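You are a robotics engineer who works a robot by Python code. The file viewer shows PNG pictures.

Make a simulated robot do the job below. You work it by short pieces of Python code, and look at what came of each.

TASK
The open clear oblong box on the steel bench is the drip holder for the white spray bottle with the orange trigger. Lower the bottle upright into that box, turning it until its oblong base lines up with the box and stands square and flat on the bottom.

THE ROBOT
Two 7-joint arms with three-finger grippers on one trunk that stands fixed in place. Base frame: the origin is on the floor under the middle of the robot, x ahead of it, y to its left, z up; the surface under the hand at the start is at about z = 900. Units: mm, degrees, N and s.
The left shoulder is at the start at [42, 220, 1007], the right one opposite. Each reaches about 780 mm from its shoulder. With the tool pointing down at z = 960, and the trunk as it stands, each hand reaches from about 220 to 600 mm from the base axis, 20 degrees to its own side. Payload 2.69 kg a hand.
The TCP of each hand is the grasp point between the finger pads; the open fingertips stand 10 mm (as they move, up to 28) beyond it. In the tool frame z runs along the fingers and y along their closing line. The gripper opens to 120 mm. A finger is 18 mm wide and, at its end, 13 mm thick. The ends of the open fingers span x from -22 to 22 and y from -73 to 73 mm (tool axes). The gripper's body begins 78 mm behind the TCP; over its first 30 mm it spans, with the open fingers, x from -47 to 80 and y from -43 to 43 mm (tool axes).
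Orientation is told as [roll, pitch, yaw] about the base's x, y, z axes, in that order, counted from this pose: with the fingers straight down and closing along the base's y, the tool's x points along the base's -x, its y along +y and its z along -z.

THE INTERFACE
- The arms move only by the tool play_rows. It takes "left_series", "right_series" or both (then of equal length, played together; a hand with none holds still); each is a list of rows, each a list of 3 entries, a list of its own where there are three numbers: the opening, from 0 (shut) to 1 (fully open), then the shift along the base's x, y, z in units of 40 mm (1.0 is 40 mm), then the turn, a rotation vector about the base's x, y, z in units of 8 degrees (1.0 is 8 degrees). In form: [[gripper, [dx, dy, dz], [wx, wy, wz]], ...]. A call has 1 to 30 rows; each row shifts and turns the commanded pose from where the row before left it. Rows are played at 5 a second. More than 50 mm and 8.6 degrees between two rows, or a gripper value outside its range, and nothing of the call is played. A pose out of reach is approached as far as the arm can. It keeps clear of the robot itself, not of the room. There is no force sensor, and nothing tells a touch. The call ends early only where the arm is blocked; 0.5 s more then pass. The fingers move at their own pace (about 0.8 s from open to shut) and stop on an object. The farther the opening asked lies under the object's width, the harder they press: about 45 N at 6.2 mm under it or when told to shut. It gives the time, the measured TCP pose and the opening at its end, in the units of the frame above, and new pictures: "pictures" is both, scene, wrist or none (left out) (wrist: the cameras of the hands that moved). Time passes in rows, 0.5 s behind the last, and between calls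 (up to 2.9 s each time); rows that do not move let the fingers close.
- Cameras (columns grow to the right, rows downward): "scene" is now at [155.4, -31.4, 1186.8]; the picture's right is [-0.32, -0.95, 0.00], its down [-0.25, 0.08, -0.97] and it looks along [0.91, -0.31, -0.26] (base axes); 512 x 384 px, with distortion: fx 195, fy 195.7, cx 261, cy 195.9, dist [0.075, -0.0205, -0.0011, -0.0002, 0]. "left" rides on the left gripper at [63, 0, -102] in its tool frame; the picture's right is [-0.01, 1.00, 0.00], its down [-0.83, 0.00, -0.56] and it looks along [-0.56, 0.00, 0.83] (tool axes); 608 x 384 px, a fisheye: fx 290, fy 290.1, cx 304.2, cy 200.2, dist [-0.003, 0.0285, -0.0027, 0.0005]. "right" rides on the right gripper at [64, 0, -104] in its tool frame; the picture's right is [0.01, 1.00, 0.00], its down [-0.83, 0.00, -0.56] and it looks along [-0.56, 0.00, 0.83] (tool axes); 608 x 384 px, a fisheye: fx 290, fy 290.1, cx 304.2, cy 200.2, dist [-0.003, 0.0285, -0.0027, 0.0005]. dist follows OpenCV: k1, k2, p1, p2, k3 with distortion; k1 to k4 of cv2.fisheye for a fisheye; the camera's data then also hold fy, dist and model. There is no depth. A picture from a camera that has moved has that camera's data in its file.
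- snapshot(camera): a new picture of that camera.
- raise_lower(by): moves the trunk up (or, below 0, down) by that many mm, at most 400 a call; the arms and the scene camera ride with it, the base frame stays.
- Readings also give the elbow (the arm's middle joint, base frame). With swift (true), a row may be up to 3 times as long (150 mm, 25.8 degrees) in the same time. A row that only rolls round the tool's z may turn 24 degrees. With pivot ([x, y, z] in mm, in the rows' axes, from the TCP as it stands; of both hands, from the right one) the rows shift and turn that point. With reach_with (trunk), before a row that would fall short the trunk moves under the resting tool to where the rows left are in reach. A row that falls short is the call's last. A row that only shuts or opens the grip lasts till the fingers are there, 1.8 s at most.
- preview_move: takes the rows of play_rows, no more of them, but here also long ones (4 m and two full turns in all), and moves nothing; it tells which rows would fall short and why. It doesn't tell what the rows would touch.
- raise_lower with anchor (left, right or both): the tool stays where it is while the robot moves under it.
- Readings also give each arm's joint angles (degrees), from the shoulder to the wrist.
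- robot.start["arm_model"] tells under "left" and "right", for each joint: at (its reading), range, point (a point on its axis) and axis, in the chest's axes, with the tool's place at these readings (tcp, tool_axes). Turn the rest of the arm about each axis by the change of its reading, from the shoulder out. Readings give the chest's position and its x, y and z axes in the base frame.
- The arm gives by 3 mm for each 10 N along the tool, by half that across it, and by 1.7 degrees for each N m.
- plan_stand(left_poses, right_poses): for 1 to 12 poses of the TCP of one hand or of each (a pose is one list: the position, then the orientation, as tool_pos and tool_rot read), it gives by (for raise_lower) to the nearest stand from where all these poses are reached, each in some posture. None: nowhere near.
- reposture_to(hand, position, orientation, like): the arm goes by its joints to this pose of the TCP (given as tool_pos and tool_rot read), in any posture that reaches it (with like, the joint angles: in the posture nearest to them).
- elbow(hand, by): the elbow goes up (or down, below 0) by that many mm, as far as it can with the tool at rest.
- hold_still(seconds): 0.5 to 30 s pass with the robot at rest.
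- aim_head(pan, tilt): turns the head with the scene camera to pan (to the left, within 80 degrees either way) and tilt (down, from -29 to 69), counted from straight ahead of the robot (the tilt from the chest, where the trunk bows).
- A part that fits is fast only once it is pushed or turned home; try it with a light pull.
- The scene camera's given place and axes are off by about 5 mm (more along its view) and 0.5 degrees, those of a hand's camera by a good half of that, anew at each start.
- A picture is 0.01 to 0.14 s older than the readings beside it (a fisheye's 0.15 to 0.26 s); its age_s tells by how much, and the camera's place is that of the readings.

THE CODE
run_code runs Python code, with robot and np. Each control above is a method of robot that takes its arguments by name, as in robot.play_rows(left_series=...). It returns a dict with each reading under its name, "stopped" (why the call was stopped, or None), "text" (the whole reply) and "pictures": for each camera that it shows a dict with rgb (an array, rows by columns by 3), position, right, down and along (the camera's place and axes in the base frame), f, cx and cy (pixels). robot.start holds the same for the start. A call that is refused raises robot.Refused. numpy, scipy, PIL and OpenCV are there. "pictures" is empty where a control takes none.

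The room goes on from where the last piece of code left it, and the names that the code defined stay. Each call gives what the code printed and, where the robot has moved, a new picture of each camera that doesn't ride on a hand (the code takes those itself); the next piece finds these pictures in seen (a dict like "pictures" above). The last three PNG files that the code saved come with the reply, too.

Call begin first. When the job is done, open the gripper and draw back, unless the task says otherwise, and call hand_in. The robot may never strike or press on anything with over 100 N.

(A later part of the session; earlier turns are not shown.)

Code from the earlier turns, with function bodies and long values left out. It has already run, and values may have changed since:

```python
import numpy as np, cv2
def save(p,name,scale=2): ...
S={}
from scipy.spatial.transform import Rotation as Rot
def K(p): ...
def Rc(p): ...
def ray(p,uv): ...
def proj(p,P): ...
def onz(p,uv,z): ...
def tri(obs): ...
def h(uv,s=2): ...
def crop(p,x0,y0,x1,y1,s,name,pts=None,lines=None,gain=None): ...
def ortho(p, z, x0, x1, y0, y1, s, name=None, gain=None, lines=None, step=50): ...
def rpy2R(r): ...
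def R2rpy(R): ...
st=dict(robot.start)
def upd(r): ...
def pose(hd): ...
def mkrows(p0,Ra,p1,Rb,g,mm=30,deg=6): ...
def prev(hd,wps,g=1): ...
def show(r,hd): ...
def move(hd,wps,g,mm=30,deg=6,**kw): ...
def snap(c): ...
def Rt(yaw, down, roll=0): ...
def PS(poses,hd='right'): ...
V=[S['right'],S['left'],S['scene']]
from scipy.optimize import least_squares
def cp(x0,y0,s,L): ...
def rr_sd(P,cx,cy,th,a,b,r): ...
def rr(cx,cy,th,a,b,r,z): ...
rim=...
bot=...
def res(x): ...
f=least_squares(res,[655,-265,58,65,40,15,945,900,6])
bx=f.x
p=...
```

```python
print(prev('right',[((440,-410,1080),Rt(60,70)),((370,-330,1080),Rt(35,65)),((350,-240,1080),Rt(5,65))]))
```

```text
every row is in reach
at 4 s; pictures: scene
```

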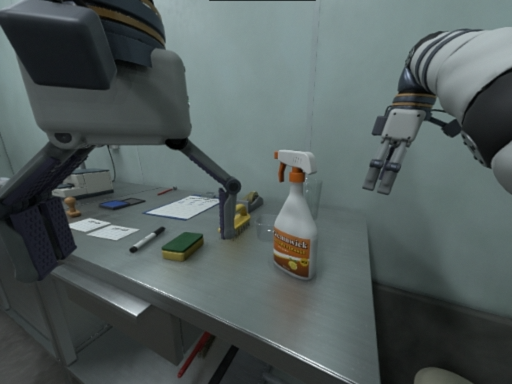

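```python
for i,(P,R) in enumerate([((440,-410,1080),Rt(60,70)),((370,-330,1080),Rt(35,65)),((350,-240,1080),Rt(5,65))]):
    move('right',[(P,R)],1); robot.hold_still(seconds=0.5)
    p=snap('right'); V.append(p); save(p,'abc'[i]+'.png')
```

```text
stopped None t 5.3 right [440.5, -409.0, 1080.6] [-0.2, -19.9, 60.0] w 120.2 q [166.0, 7.1, -57.4, 55.6, 45.7, -103.0, -106.5] el [223.4, -280.1, 1231.9] chest [23.4, 0.3, 1014.8]
stopped None t 7.3 right [370.6, -329.5, 1079.4] [-0.1, -25.3, 35.0] w 120.2 q [170.6, -22.3, -76.2, 99.7, 60.4, -99.7, -104.0] el [194.4, -135.6, 1242.3] chest [24.6, 0.3, 1014.4]
stopped None t 8.5 right [370.0, -327.3, 1078.7] [0.1, -25.0, 33.4] w 120.2 q [170.6, -23.4, -76.3, 100.5, 60.6, -99.6, -102.6] el [194.8, -130.9, 1241.1] chest [24.5, 0.2, 1014.4]
at 9 s; pictures: scene, a.png, b.png, c.png
```

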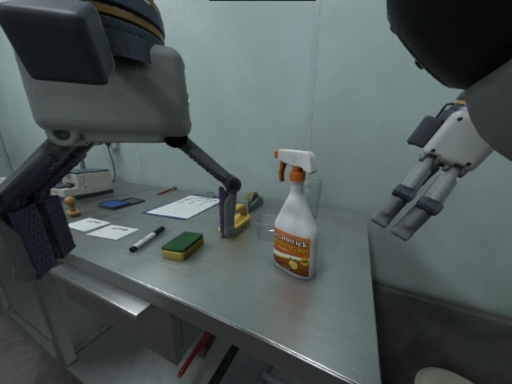

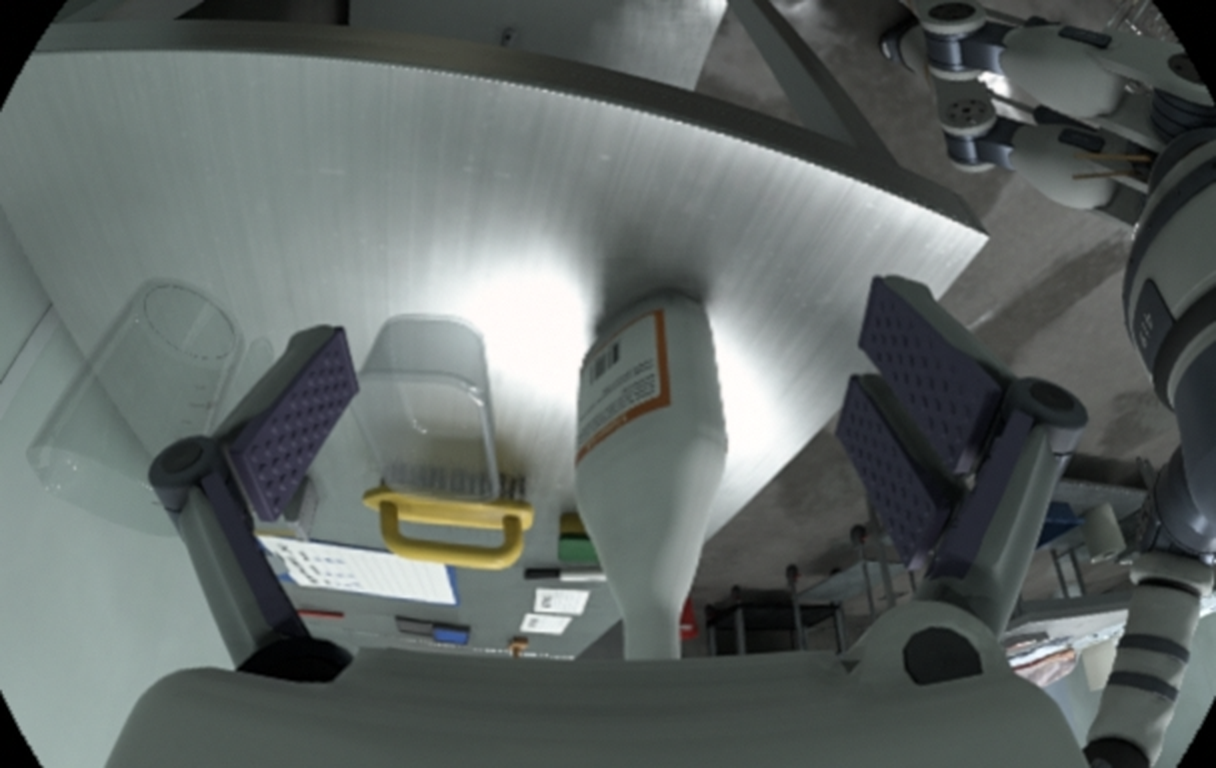

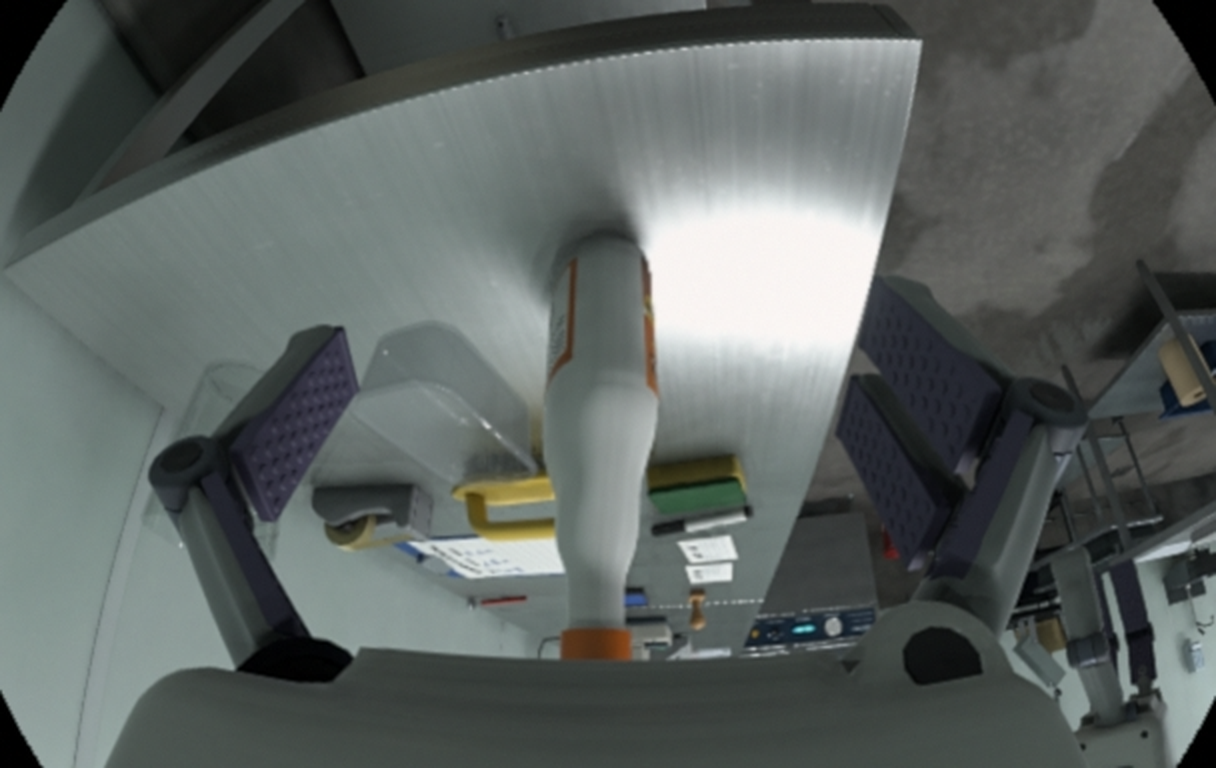

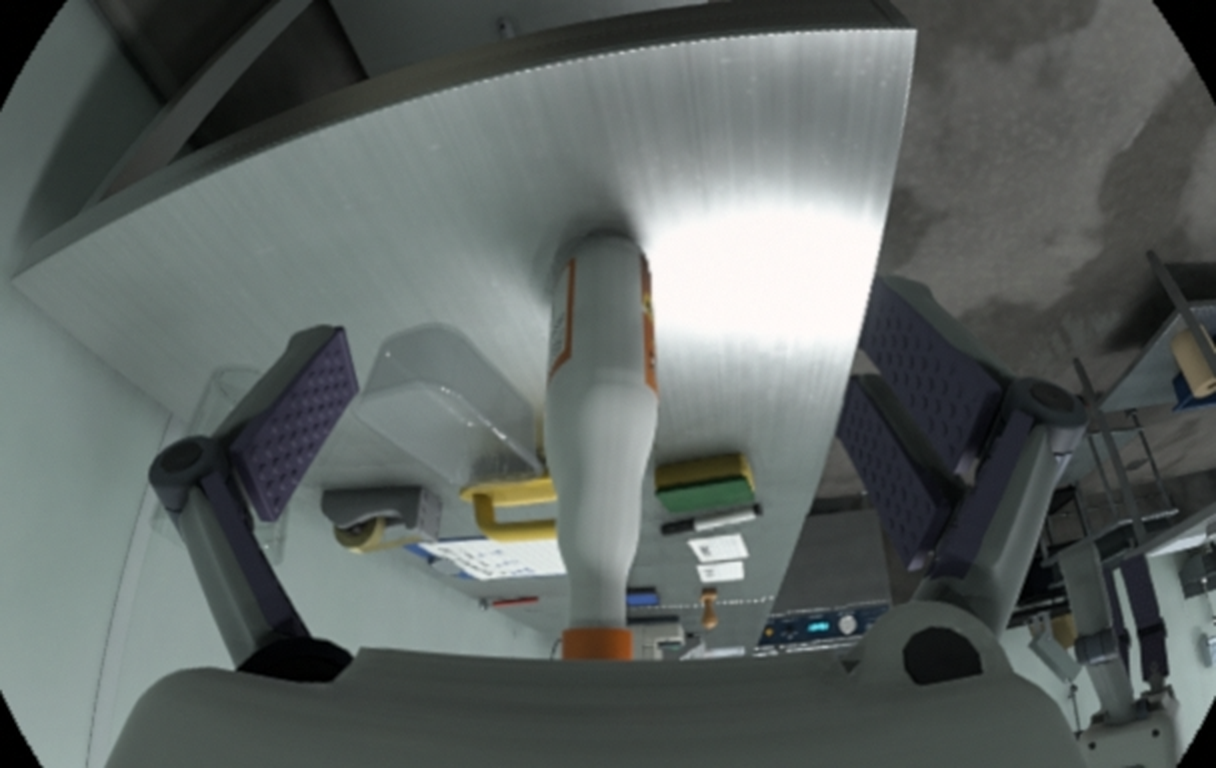

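```python
print(st['text'])
crop(V[5],265,130,385,335,5,'a.png',gain=0.5)
crop(V[6],245,105,355,335,5,'b.png',gain=0.5)
crop(V[1],20,170,200,384,5,'c.png',gain=0.5)
```

```text
time_s: 8.5
left_tool_pos: [343.5, 4.5, 1105.5]
left_tool_rot: [0.0, -0.2, 0.0]
left_grip_width: 119.9
left_joint angles: [169.7, 6.5, 72.5, 71.6, -33.6, -101.4, 61.8]
left_elbow: [208.2, 224.7, 1250.2]
right_tool_pos: [370.0, -327.3, 1078.7]
right_tool_rot: [0.1, -25.0, 33.4]
right_grip_width: 120.2
right_joint angles: [170.6, -23.4, -76.3, 100.5, 60.6, -99.6, -102.6]
right_elbow: [194.8, -130.9, 1241.1]
right hand out of reach, approached as far as the arm can: row 1 (row 1: joint 1, 2 at its end (1 is at the shoulder); short by 14.0 mm and 5.0 degrees)
right joints allow a turn about the tool's z of: [270.0, -70.0]
trunk travel left (down, up): [-375.0, 63.0]
chest position: [24.5, 0.2, 1014.4]
chest axes: [[0.9261, 0.0001, -0.3773], [0.0, 1.0, 0.0002], [0.3773, -0.0001, 0.9261]]
head pan, tilt: [-19.0, 15.1]
at 9 s; pictures: a.png, b.png, c.png
```

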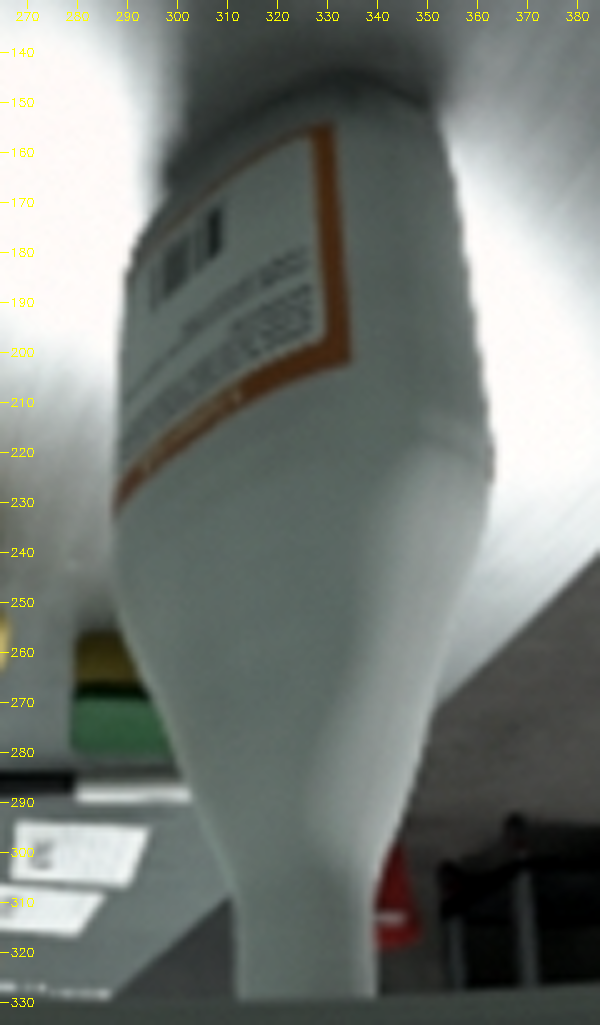

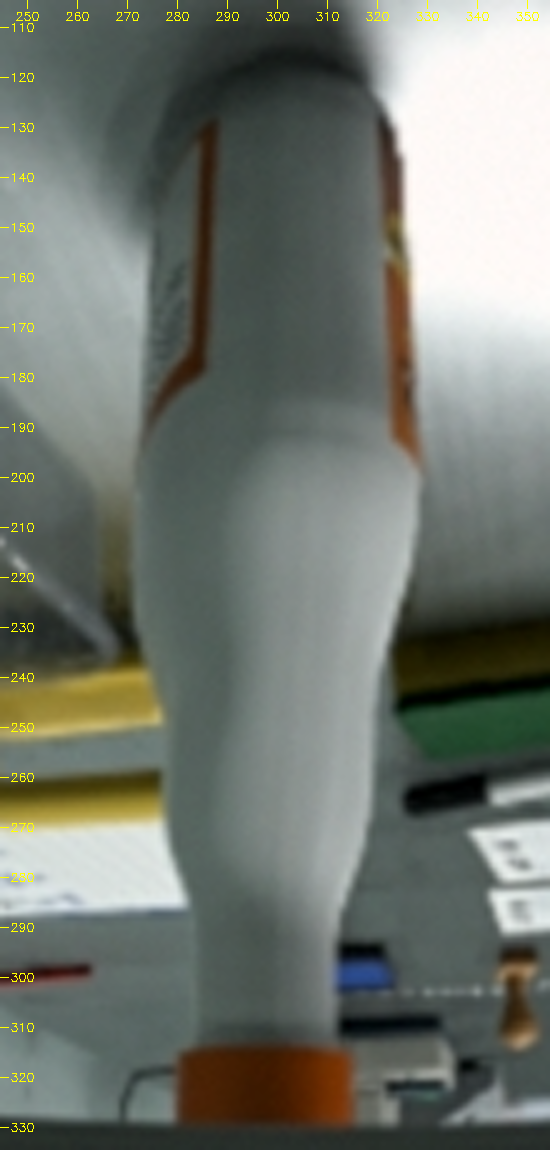

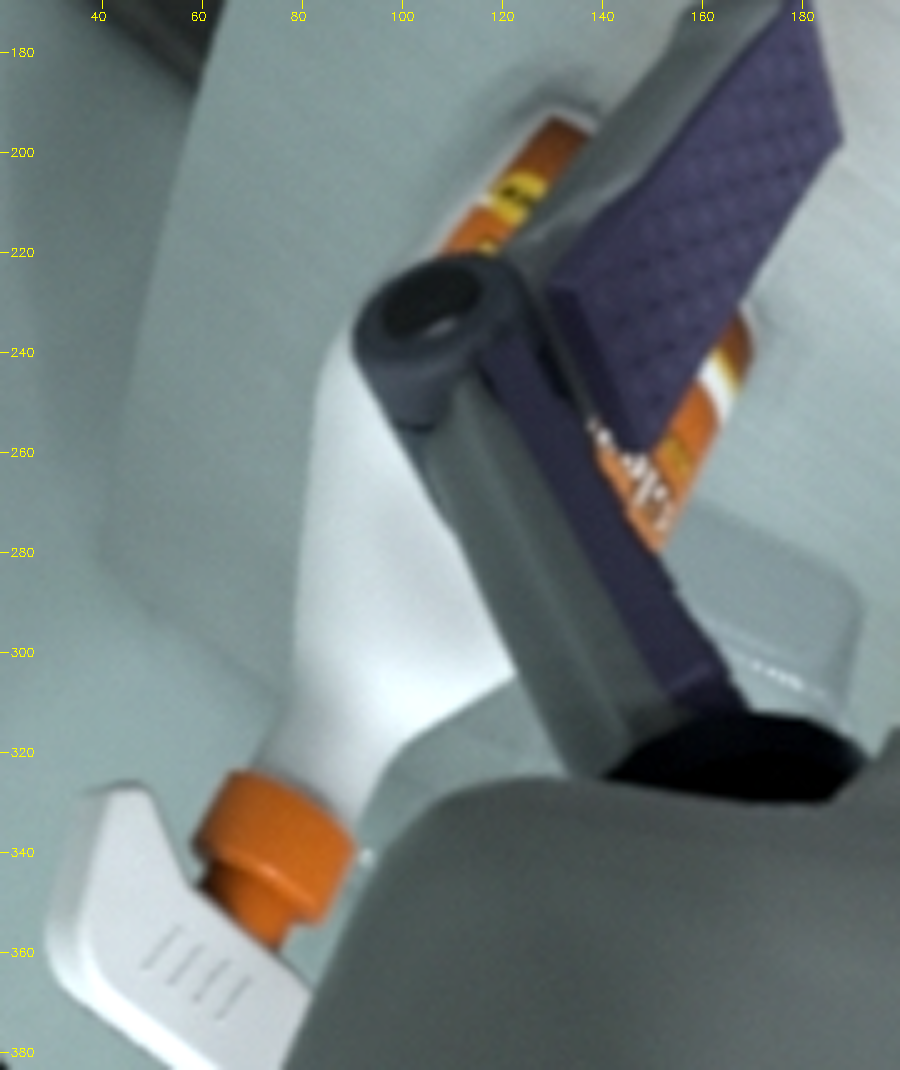

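```python
for P,R in [((470,-30,1080),Rt(-70,65)),((500,0,1060),Rt(-65,60)),((560,0,1050),Rt(-70,55))]:
    print(prev('left',[(P,R)]))
def show(r,hd):
    print('stopped',r['stopped'],'t',r.get('time_s'),hd,r[hd+'_tool_pos'],r[hd+'_tool_rot'],'w',r[hd+'_grip_width'],'q',r[hd+'_joint angles'],'el',r[hd+'_elbow'],'chest',r['chest position'])
    for l in r['text'].split('\n'):
        if not any(l.startswith(k) for k in ['time_s','left_','right_','chest','head pan','trunk travel']): print('  >',l)
```

```text
every row is in reach
every row is in reach
every row is in reach
at 9 s; pictures: scene
```

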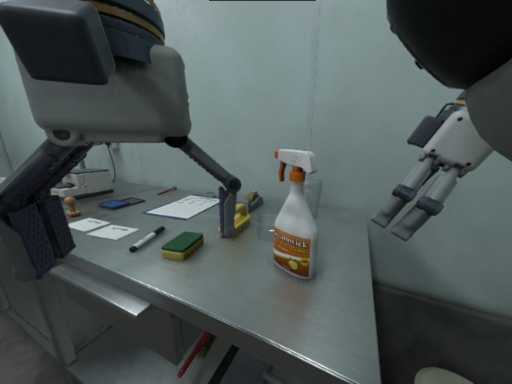

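```python
VL=[V[1]]
for i,(P,R) in enumerate([((430,-40,1070),Rt(-65,60)),((560,-10,1050),Rt(-80,55))]):
    move('left',[(P,R)],1); robot.hold_still(seconds=0.5)
    p=snap('left'); VL.append(p); save(p,'abc'[i]+'.png')
```

```text
stopped None t 11.9 left [429.9, -37.9, 1069.1] [-0.3, -30.1, -64.9] w 119.9 q [146.9, 19.8, 92.4, 84.4, -60.2, -76.3, 5.0] el [272.7, 294.5, 1170.6] chest [23.3, -0.4, 1015.8]
  > left joints allow a turn about the tool's z of: [180.0, -180.0]
stopped None t 13.9 left [558.5, -10.6, 1049.9] [-0.1, -35.1, -80.0] w 119.9 q [135.4, 4.7, 93.2, 32.8, -55.1, -87.9, -44.8] el [310.1, 214.4, 1125.9] chest [23.2, -0.1, 1015.8]
  > left joints allow a turn about the tool's z of: [130.0, -220.0]
at 14 s; pictures: scene, a.png, b.png
```

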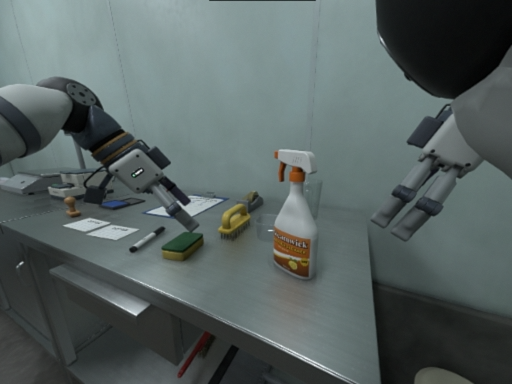

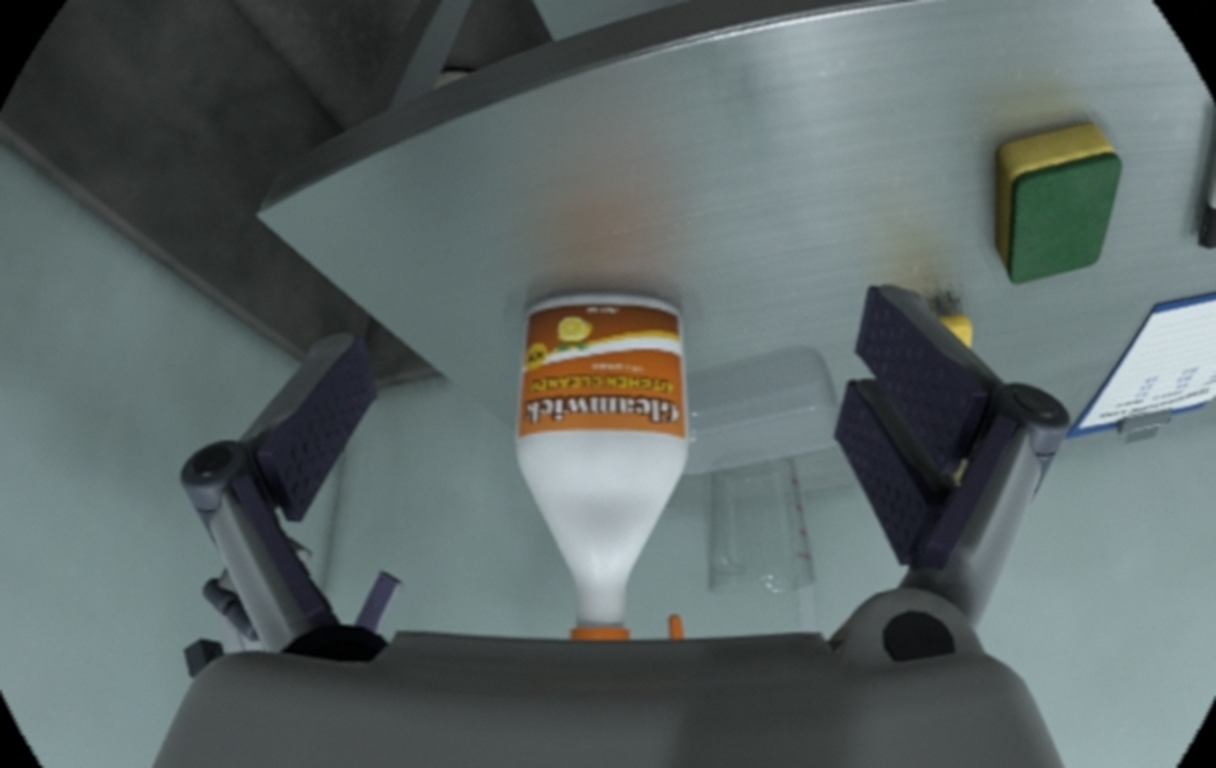

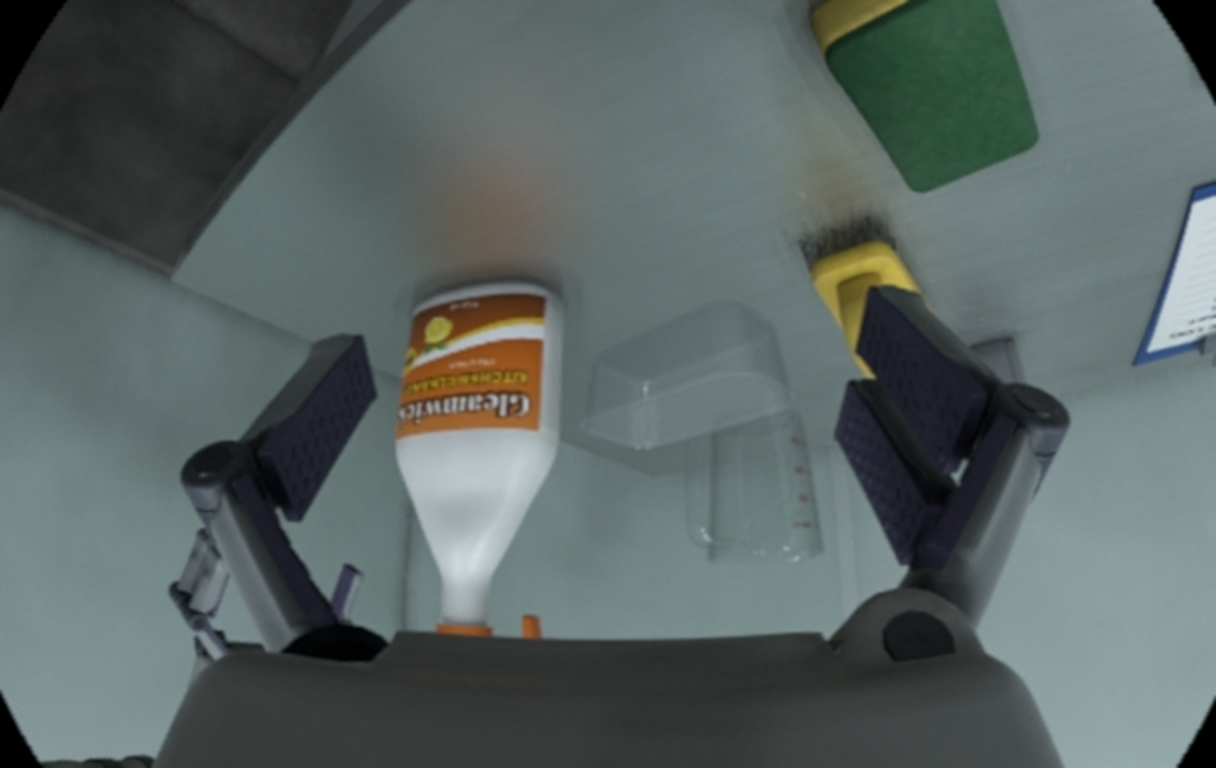

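```python
crop(VL[1],245,135,425,325,5,'a.png',gain=0.5)
crop(VL[2],185,130,415,325,5,'b.png',gain=0.5,lines=[proj(VL[2],rr(*bx[:7])),proj(VL[2],rr(bx[0],bx[1],bx[2],bx[3]-bx[8],bx[4]-bx[8],bx[5]-bx[8]*.5,bx[7]))])
sil=[(V[5],cp(265,130,5,[(122,300),(117,400),(113,500)]),),(V[5],cp(265,130,5,[(452,170),(470,270),(482,360),(492,440)])),
     (V[6],cp(245,105,5,[(150,260),(143,350),(139,440)])),(V[6],cp(245,105,5,[(403,180),(410,300),(418,430)])),
     (VL[1],h([(527,320),(522,370),(517,430)])),(VL[1],h([(683,325),(687,375),(690,430)])),
     (VL[2],h([(411,325),(403,375),(396,435)])),(VL[2],h([(562,310),(561,370),(559,430)]))]
neck=[(V[5],cp(265,130,5,[(236,970)])),(V[5],cp(265,130,5,[(376,970)])),(V[6],cp(245,105,5,[(196,1000)])),(V[6],cp(245,105,5,[(337,1000)])),(VL[1],h([(578,610)])),(VL[1],h([(625,610)])),(VL[2],h([(442,610)])),(VL[2],h([(488,610)]))]
def se(cx,cy,th,a,b,n,z,N=180):
    t=np.linspace(0,2*np.pi,N+1); u=a*np.sign(np.cos(t))*abs(np.cos(t))**(2/n); v=b*np.sign(np.sin(t))*abs(np.sin(t))**(2/n)
    c,s=np.cos(np.radians(th)),np.sin(np.radians(th))
    return np.c_[cx+c*u-s*v,cy+s*u+c*v,np.full(N+1,z)]
def tang(p,uv,C):
    o=[]
    for d in ray(p,uv).reshape(-1,3):
        n=np.array([-d[1],d[0]]); n/=np.linalg.norm(n); s=(C[:,:2]-p['position'][:2])@n
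        o.append(s.min() if s.mean()>0 else -s.max())
    return np.array(o)
def res(x):
    C=se(*x[:6],0); N=se(x[0],x[1],0,x[6],x[6],2,0)
    return np.concatenate([tang(p,uv,C) for p,uv in sil]+[tang(p,uv,N) for p,uv in neck])
f=least_squares(res,[515,-235,28,52,28,2.6,14]); print(f.x,f.fun); bt=f.x
```

```text
[ 518.3 -234.3   29.8   51.2   29.8    3.2   13.2] [ 0.   0.2  0.1  0.7  1.5  1.3  1.2  0.2  0.2 -0.3 -0.2 -0.2  0.  -0.3
  0.1  0.2 -0.1  0.1 -0.1 -2.  -1.7 -2.   0.1  0.6  0.4 -0.4  1.4 -0.
  0.4  0.3 -1.2 -0.6  0.1]
at 14 s; pictures: a.png, b.png
```

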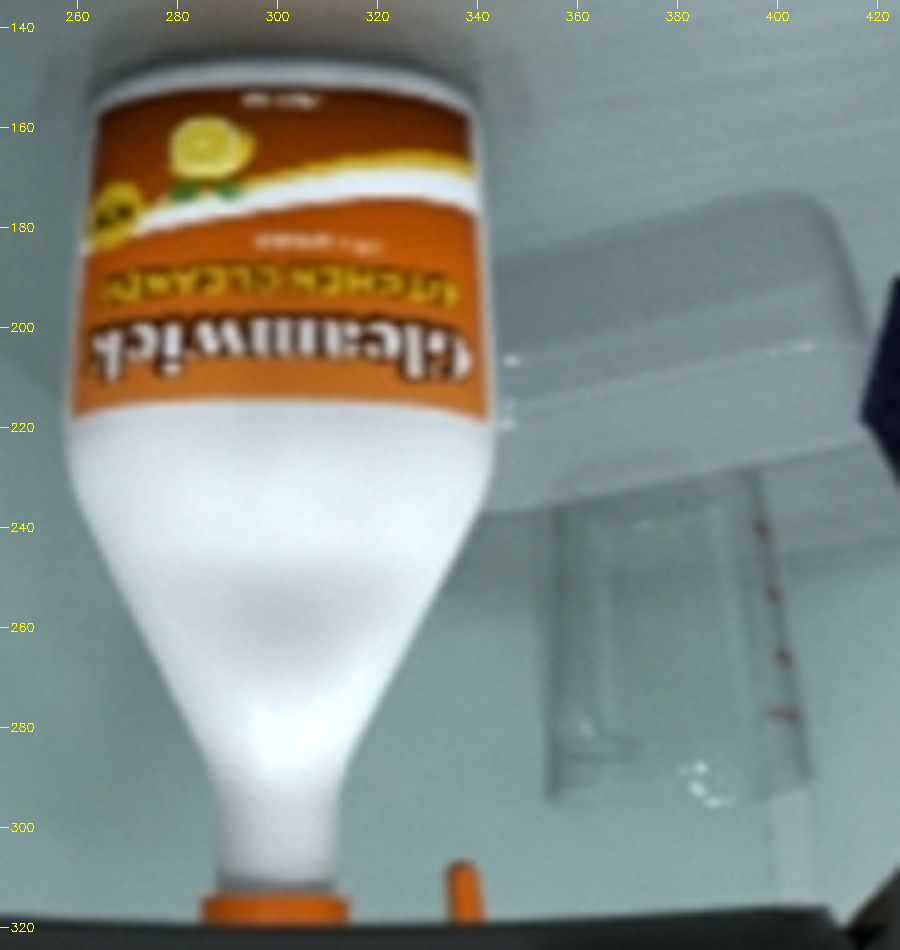

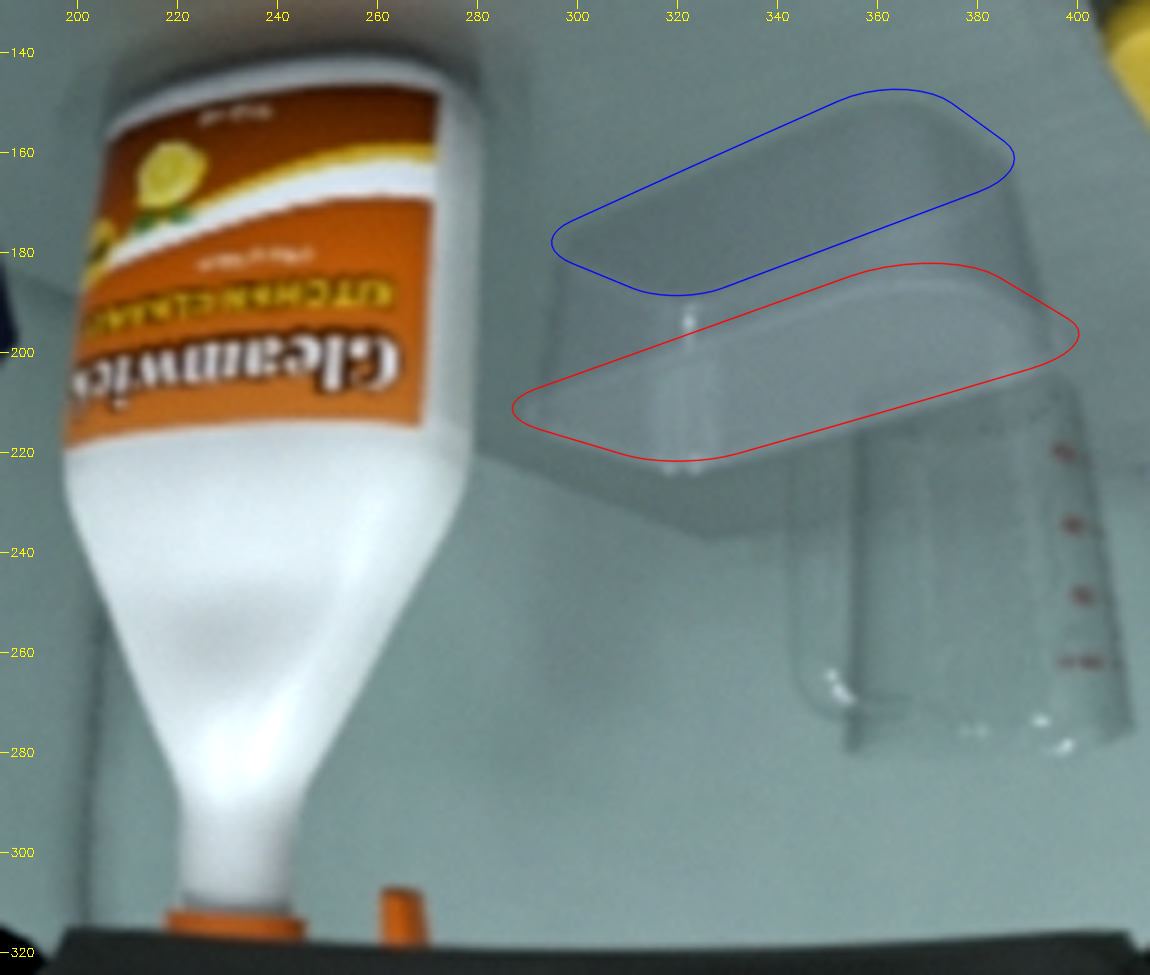

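```python
def onplane(p,uv,P0,n):
    d=ray(p,uv).reshape(-1,3); t=((np.array(P0)-p['position'])@n)/(d@n); return (p['position']+d*t[:,None])
def uvec(a): return np.array([np.cos(np.radians(a)),np.sin(np.radians(a)),0])
C0=np.array([bt[0],bt[1],0]); U=uvec(bt[2]); W=uvec(bt[2]+90)
def loc(P): P=np.atleast_2d(P)-C0; return np.c_[P@U,P@W,P[:,2]]
print('face sil',loc(onplane(VL[1],cp(245,135,5,[(66,420),(67,460),(78,500),(100,545),(150,650),(205,760),(217,820),(217,880),(205,900),(496,420),(494,460),(485,500),(460,545),(400,660),(345,770),(337,830),(345,900),(462,865)]),C0,W)))
print('label',loc(onplane(VL[1],cp(245,135,5,[(280,398),(280,85),(280,60)]),C0+W*29.5,W)))
print('edge sil',loc(onplane(V[6],cp(245,105,5,[(139,440),(134,500),(134,600),(150,670),(163,730),(166,820),(185,890),(196,950),(421,480),(415,540),(395,610),(378,680),(372,780),(360,860),(337,930)]),C0-U*15,U)))
print('head',loc(onplane(V[2],cp(220,130,6,[(328,145),(360,115),(540,127),(575,245),(365,308),(465,310),(465,250)]),C0,W)))
print('back label',tri([(V[5],cp(265,130,5,(351,362))),(V[6],cp(245,105,5,(207,372)))]),tri([(V[5],cp(265,130,5,(333,122))),(V[6],cp(245,105,5,(217,120)))]))
```

```text
face sil [[ -54.     0.   990.6]
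 [ -53.     0.  1001.1]
 [ -49.7   -0.  1011.4]
 [ -43.7   -0.  1022.7]
 [ -30.7   -0.  1048.1]
 [ -17.5   -0.  1073.6]
 [ -14.6   -0.  1087.1]
 [ -14.4   -0.  1100.5]
 [ -16.9   -0.  1105. ]
 [  50.    -0.   993.8]
 [  49.1    0.  1003.9]
 [  46.5    0.  1013.8]
 [  40.3    0.  1024.5]
 [  26.    -0.  1051.2]
 [  13.5   -0.  1076. ]
 [  11.7   -0.  1089.4]
 [  13.4    0.  1105. ]
 [  38.7   -0.  1097.8]]
label [[  1.5  29.5 999.2]
 [  0.7  29.5 915.4]
 [  0.6  29.5 907.7]]
edge sil [[ -15.   -29.3  979.3]
 [ -15.   -29.5  994.1]
 [ -15.   -28.2 1017.2]
 [ -15.   -24.3 1032.2]
 [ -15.   -21.2 1044.7]
 [ -15.   -20.  1062.8]
 [ -15.   -16.1 1076.3]
 [ -15.   -13.8 1087.6]
 [ -15.    31.1  985.7]
 [ -15.    29.2 1000.4]
 [ -15.    24.5 1016.8]
 [ -15.    20.6 1032.4]
 [ -15.    19.  1053.4]
 [ -15.    16.4 1069.5]
 [ -15.    12.  1083.1]]
head [[  59.1    0.  1163.2]
 [  44.8   -0.  1174.2]
 [ -26.9   -0.  1171.5]
 [ -42.1   -0.  1134.8]
 [  40.1    0.  1104.1]
 [  -2.9    0.  1108.7]
 [  -1.7   -0.  1129.7]]
back label (array([ 484.6, -271.9,  984.3]), [array([ 0. , -0.3]), array([0.1, 0.3])]) (array([ 484.1, -272.7,  916.6]), [array([ 0. , -0.2]), array([0. , 0.2])])
at 14 s; pictures: none, as the robot has not moved
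```

```python
AM=robot.start['arm_model']
def fk(hd,q,chest=None,all=False):
    m=AM[hd]; R=np.eye(3); t=np.zeros(3); pts=[]
    for i in range(7):
        a=np.array(m['axis'][i]); a=a/np.linalg.norm(a); p=np.array(m['point'][i])
        Ri=Rot.from_rotvec(a*np.radians(q[i]-m['at'][i])).as_matrix()
        pts.append(R@p+t)
        t=R@(p-Ri@p)+t; R=R@Ri
    cpos,cR=chest if chest else (np.array(st['chest position']),np.array(st['chest axes']).T)
    P=cpos+cR@(R@np.array(m['tcp'])+t); RR=cR@R@np.array(m['tool_axes']).T
    if all: return P,RR,np.array([cpos+cR@x for x in pts])
    return P,RR
P,RR,pts=fk('right',st['right_joint angles'],all=True); print(P,R2rpy(RR),pts)
def ik(hd,P,R,q0,chest=None,wreg=0.02):
    rg=np.array(AM[hd]['range']); q0=np.clip(q0,rg[:,0]+1,rg[:,1]-1)
    def r(q):
        p,RR=fk(hd,q,chest); return np.r_[p-P,Rot.from_matrix(RR@R.T).as_rotvec(degrees=True)*4,(q-q0)*wreg]
    f=least_squares(r,q0,bounds=(rg[:,0],rg[:,1])); return f.x,np.linalg.norm(f.fun[:6])
rng=np.random.default_rng(0); rg=np.array(AM['right']['range'])
for tilt in [5,15]:
  for z in [997,1065]:
    P=np.array([661.5,-271.8,z]); R=Rt(54.8,tilt,180); print('tilt',tilt,'z',z, prev('right',[(P,R)])[-170:])
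    for k in range(6):
        q,e=ik('right',P,R,rng.uniform(rg[:,0],rg[:,1])*0.7,wreg=0.002)
        if e<10: print('  ',q,round(e,1),fk('right',q,all=True)[2][3])
```

```text
[ 369.3 -327.2 1080.5] [ -0.  -25.   33.5] [[  41.7 -154.3 1008.3]
 [  41.7 -220.3 1008.3]
 [  84.6 -185.3 1076. ]
 [ 195.7 -129.  1239.7]
 [ 237.  -204.5 1268.1]
 [ 291.5 -378.5 1280.2]
 [ 310.9 -365.7 1230.4]]
tilt 5 z 997 every row is in reach
   [  94.9   15.3 -147.    40.7   56.4   91.6  -70.5] 0.0 [ 313.3 -311.9  949.5]
   [ 123.7   42.5   59.8   40.7 -158.8   60.   -95.9] 0.0 [ 271.1 -399.  1041. ]
   [ 133.    34.    21.7   40.7 -122.2   67.8 -106.4] 0.0 [ 282.2 -374.2 1072.3]
   [ 129.2   39.    40.6   40.7 -140.6   63.  -101.7] 0.0 [ 275.4 -389.1 1058.1]
   [111.9  44.6  92.8  40.7  -8.9 -59.1  95. ] 0.0 [ 268.9 -404.6 1009.3]
tilt 5 z 1065 tched; short by 106.0 mm and 58.0 degrees; another posture of the arm reaches the last pose; with reach_with the robot looks for a place from which the rows are in reach)
   [137.9  17.9 -26.6  36.1 -77.4  84.5 -99.7] 0.0 [ 298.7 -321.7 1104.5]
   [139.9  27.1   3.2  36.2  72.2 -74.3  80.8] 0.0 [ 284.7 -351.5 1104.9]
   [134.9  37.3  41.9  36.1  33.7 -64.8  88.4] 0.0 [ 273.9 -381.7 1083.5]
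   [134.5  37.7  43.7  36.1  32.  -64.5  88.9] 0.0 [ 273.6 -382.6 1082.1]
tilt 15 z 997 every row is in reach
   [112.5  42.2 104.2  38.1 -33.  -63.9 108.3] 0.0 [ 275.9 -395.4 1017. ]
   [136.5  31.2  17.3  38.1  49.7 -67.4  82.3] 0.0 [ 283.7 -363.8 1088.6]
   [117.5  23.4 -80.7   2.  -27.5  83.5 -83. ] 9.4 [ 297.  -361.8 1028.1]
   [102.4  37.4 138.3  38.1 116.8  71.2 -64.6] 0.0 [ 284.4 -382.4  988.5]
   [137.4  27.4   5.   38.1  62.3 -70.9  79.8] 0.0 [ 288.6 -351.8 1093.9]
   [ -47.8  142.5 -138.2   38.1 -155.    62.6  -90.8] 0.0 [ 276.8 -382.4 1072. ]
tilt 15 z 1065 every row is in reach
   [139.1  22.7  -7.9  27.2  72.2 -78.3  90.7] 0.0 [ 292.4 -336.2 1104.7]
   [123.5  10.9 -95.8  27.2 -16.   96.4 -79.6] 0.0 [ 316.2 -303.  1066.8]
   [125.9  23.6 -14.4   2.  -98.1  83.1 -76.8] 2.3 [ 304.5 -343.4 1045.1]
   [127.8  36.7  78.2  27.2 -12.7 -69.1 107.3] 0.0 [ 284.  -371.9 1070.8]
   [136.5  32.   35.4  27.2  28.4 -70.3  97.5] 0.0 [ 284.1 -360.4 1093.3]
   [119.8  36.2 111.   27.2 -42.8 -72.3 113.9] 0.0 [ 288.7 -370.7 1052.5]
at 14 s; pictures: scene
```

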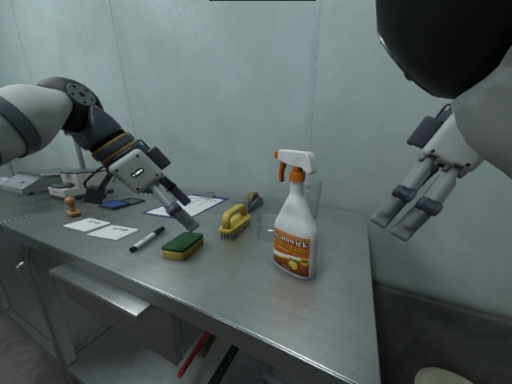

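```python
TILT=12
Rg=Rt(30,TILT,180); G=np.array([518.3,-234.3,995.]); Rb=Rt(54.8,TILT,180); B=np.array([661.5,-271.8,997.])
PRE=G-120*Rg[:,2]
w1=[((400,-410,1080),Rt(30,60,0)),((400,-410,1080),Rt(30,60,90)),((400,-410,1080),Rt(30,60,180)),((410,-360,1050),Rt(30,30,180)),(PRE,Rg)]
w2=[(G,Rg),(G+[0,0,75],Rg),(B+[0,0,73],Rb),(B,Rb),(B-110*Rb[:,2],Rb)]
print(PRE); print(prev('right',w1+w2))
```

```text
[ 416.6 -293.  1019.9]
every row is in reach
at 14 s; pictures: scene
```

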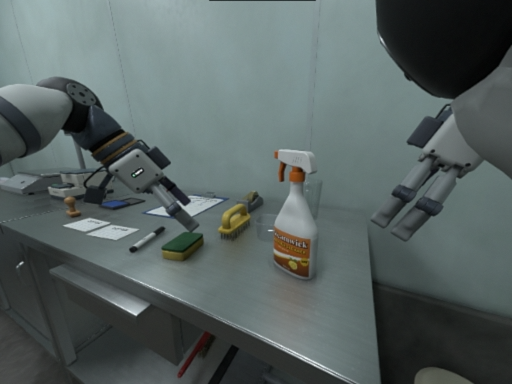

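```python
move('right',w1[:1],1)
move('right',w1[1:3],1,deg=8)
robot.hold_still(seconds=0.5)
p=snap('right'); V.append(p); save(p,'a.png')
```

```text
stopped None t 15.5 right [399.2, -409.9, 1081.0] [0.4, -30.1, 30.0] w 120.2 q [167.5, -6.7, -77.1, 86.4, 64.4, -98.0, -101.4] el [217.2, -213.6, 1243.8] chest [24.3, 0.3, 1013.8]
  > right joints allow a turn about the tool's z of: [280.0, -70.0]
stopped None t 20.7 right [400.8, -408.4, 1079.1] [-0.2, 30.2, -150.3] w 120.2 q [156.6, -8.3, -90.5, 87.3, 75.2, -108.1, 74.6] el [250.3, -205.7, 1214.4] chest [24.1, -0.1, 1014.3]
  > right joints allow a turn about the tool's z of: [100.0, -250.0]
at 21 s; pictures: scene, a.png
```

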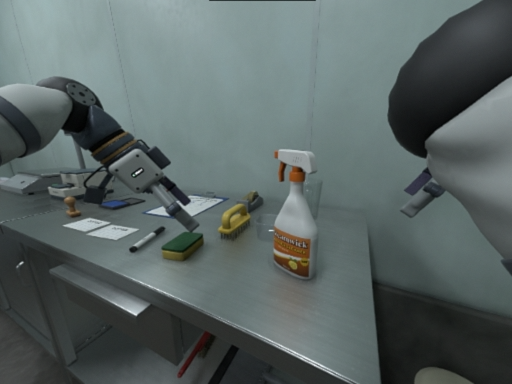

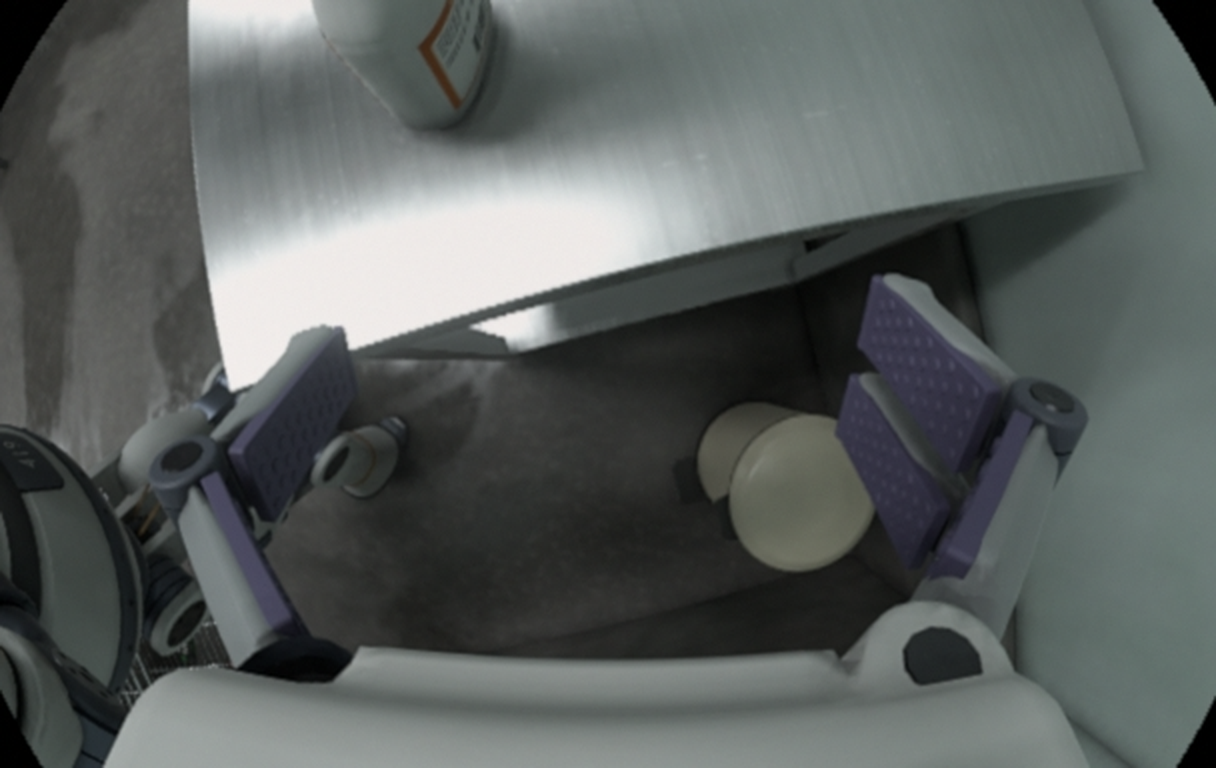

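```python
wv=[((500,-420,1080),Rt(45,35,180)),((595,-366,1060),Rt(54.8,12,180))]
t=prev('right',wv); print(t)
if 'every row' in t:
    move('right',wv,1); robot.hold_still(seconds=0.5)
    p=snap('right'); V.append(p); print(len(V))
    crop(p,0,0,608,384,2,'a.png',lines=[proj(p,rr(*bx[:7])),proj(p,rr(bx[0],bx[1],bx[2],bx[3]-bx[8],bx[4]-bx[8],bx[5]-bx[8]*.5,bx[7]))])
    crop(p,220,60,390,240,6,'b.png',gain=0.5)
```

```text
every row is in reach
stopped None t 23.7 right [594.7, -366.9, 1060.4] [1.0, 78.1, -124.2] w 120.2 q [140.9, 22.5, -49.2, 40.2, 109.5, -101.5, 80.0] el [277.5, -349.0, 1113.0] chest [25.2, 0.3, 1015.2]
  > right joints allow a turn about the tool's z of: [90.0, -260.0]
10
at 24 s; pictures: scene, a.png, b.png
```

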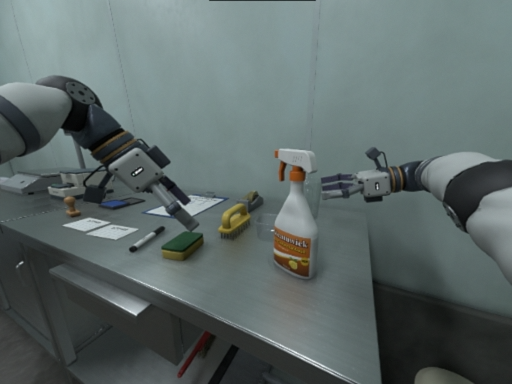

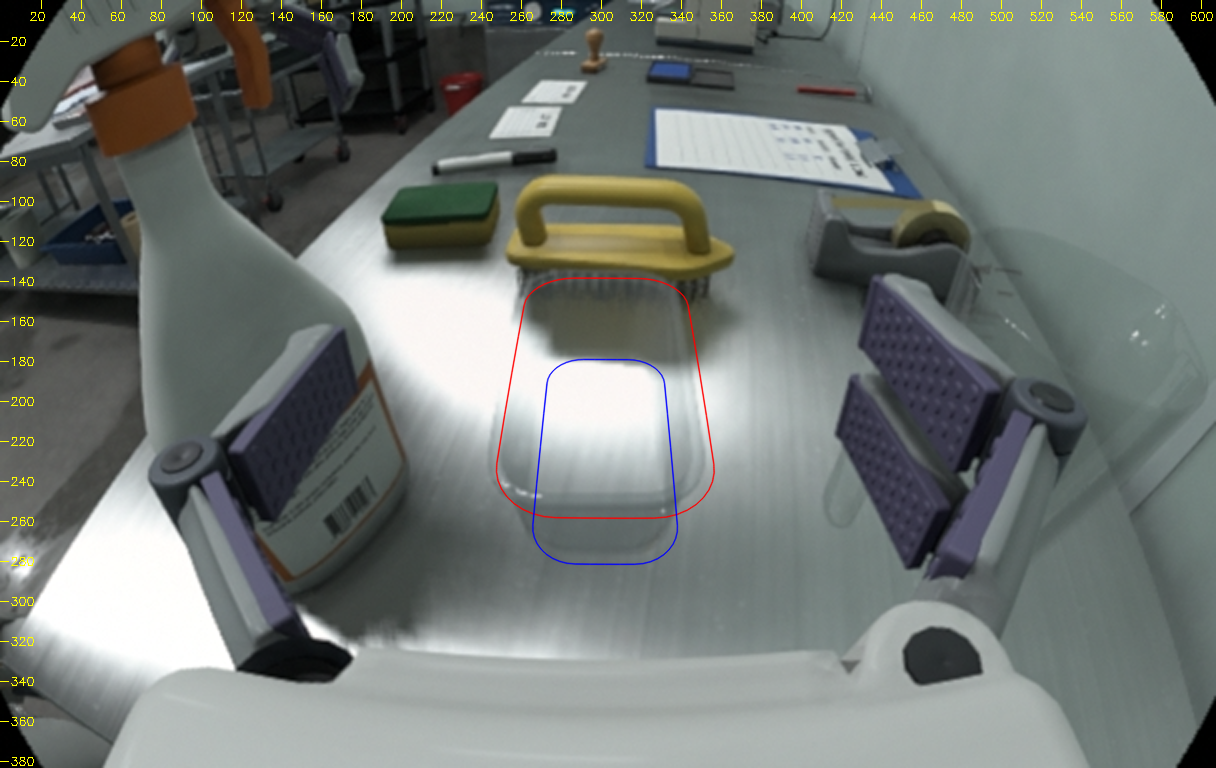

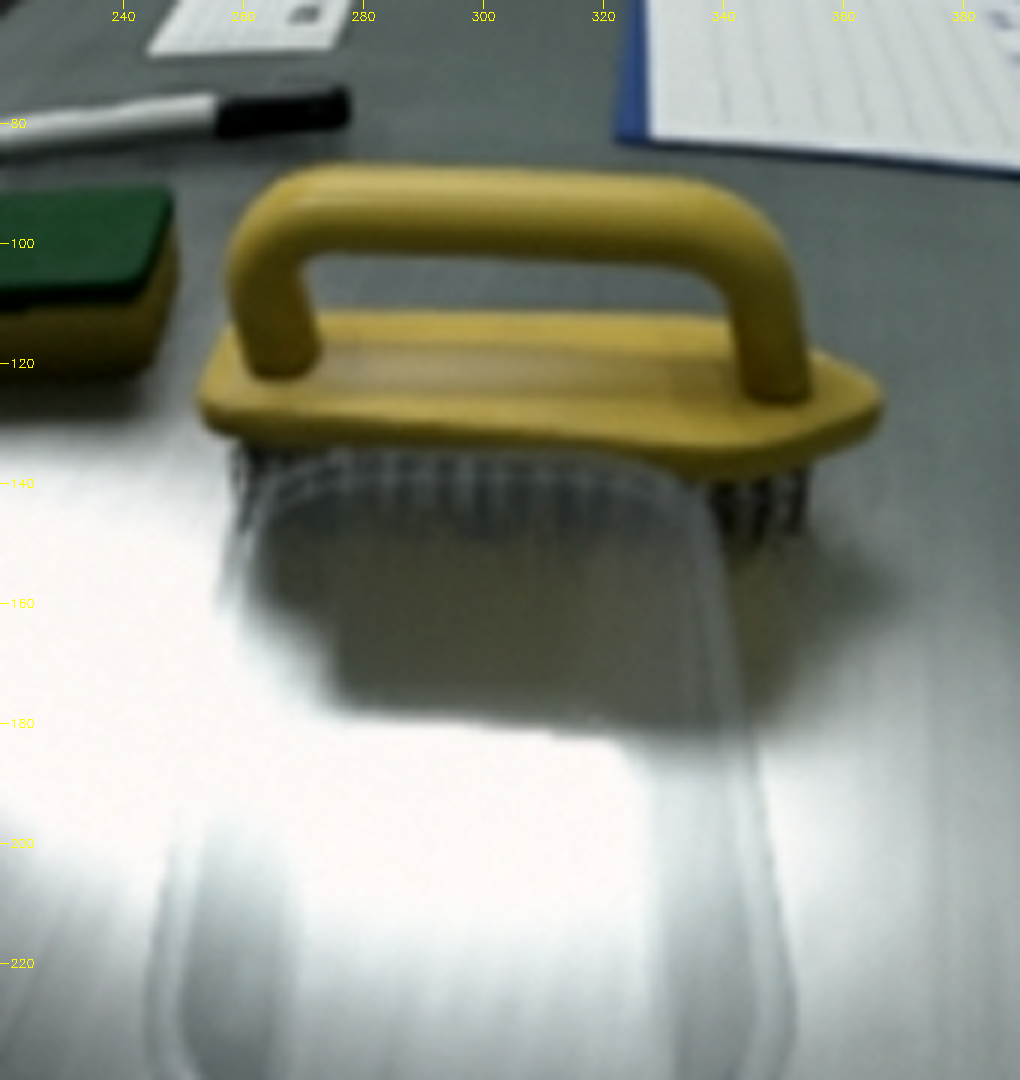

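```python
crop(V[9],225,120,375,295,6,'a.png',gain=0.5)
crop(V[9],30,40,220,310,4,'b.png',gain=0.5)
crop(V[8],140,0,270,80,8,'c.png',gain=0.5)
```

```text
at 24 s; pictures: a.png, b.png, c.png
```

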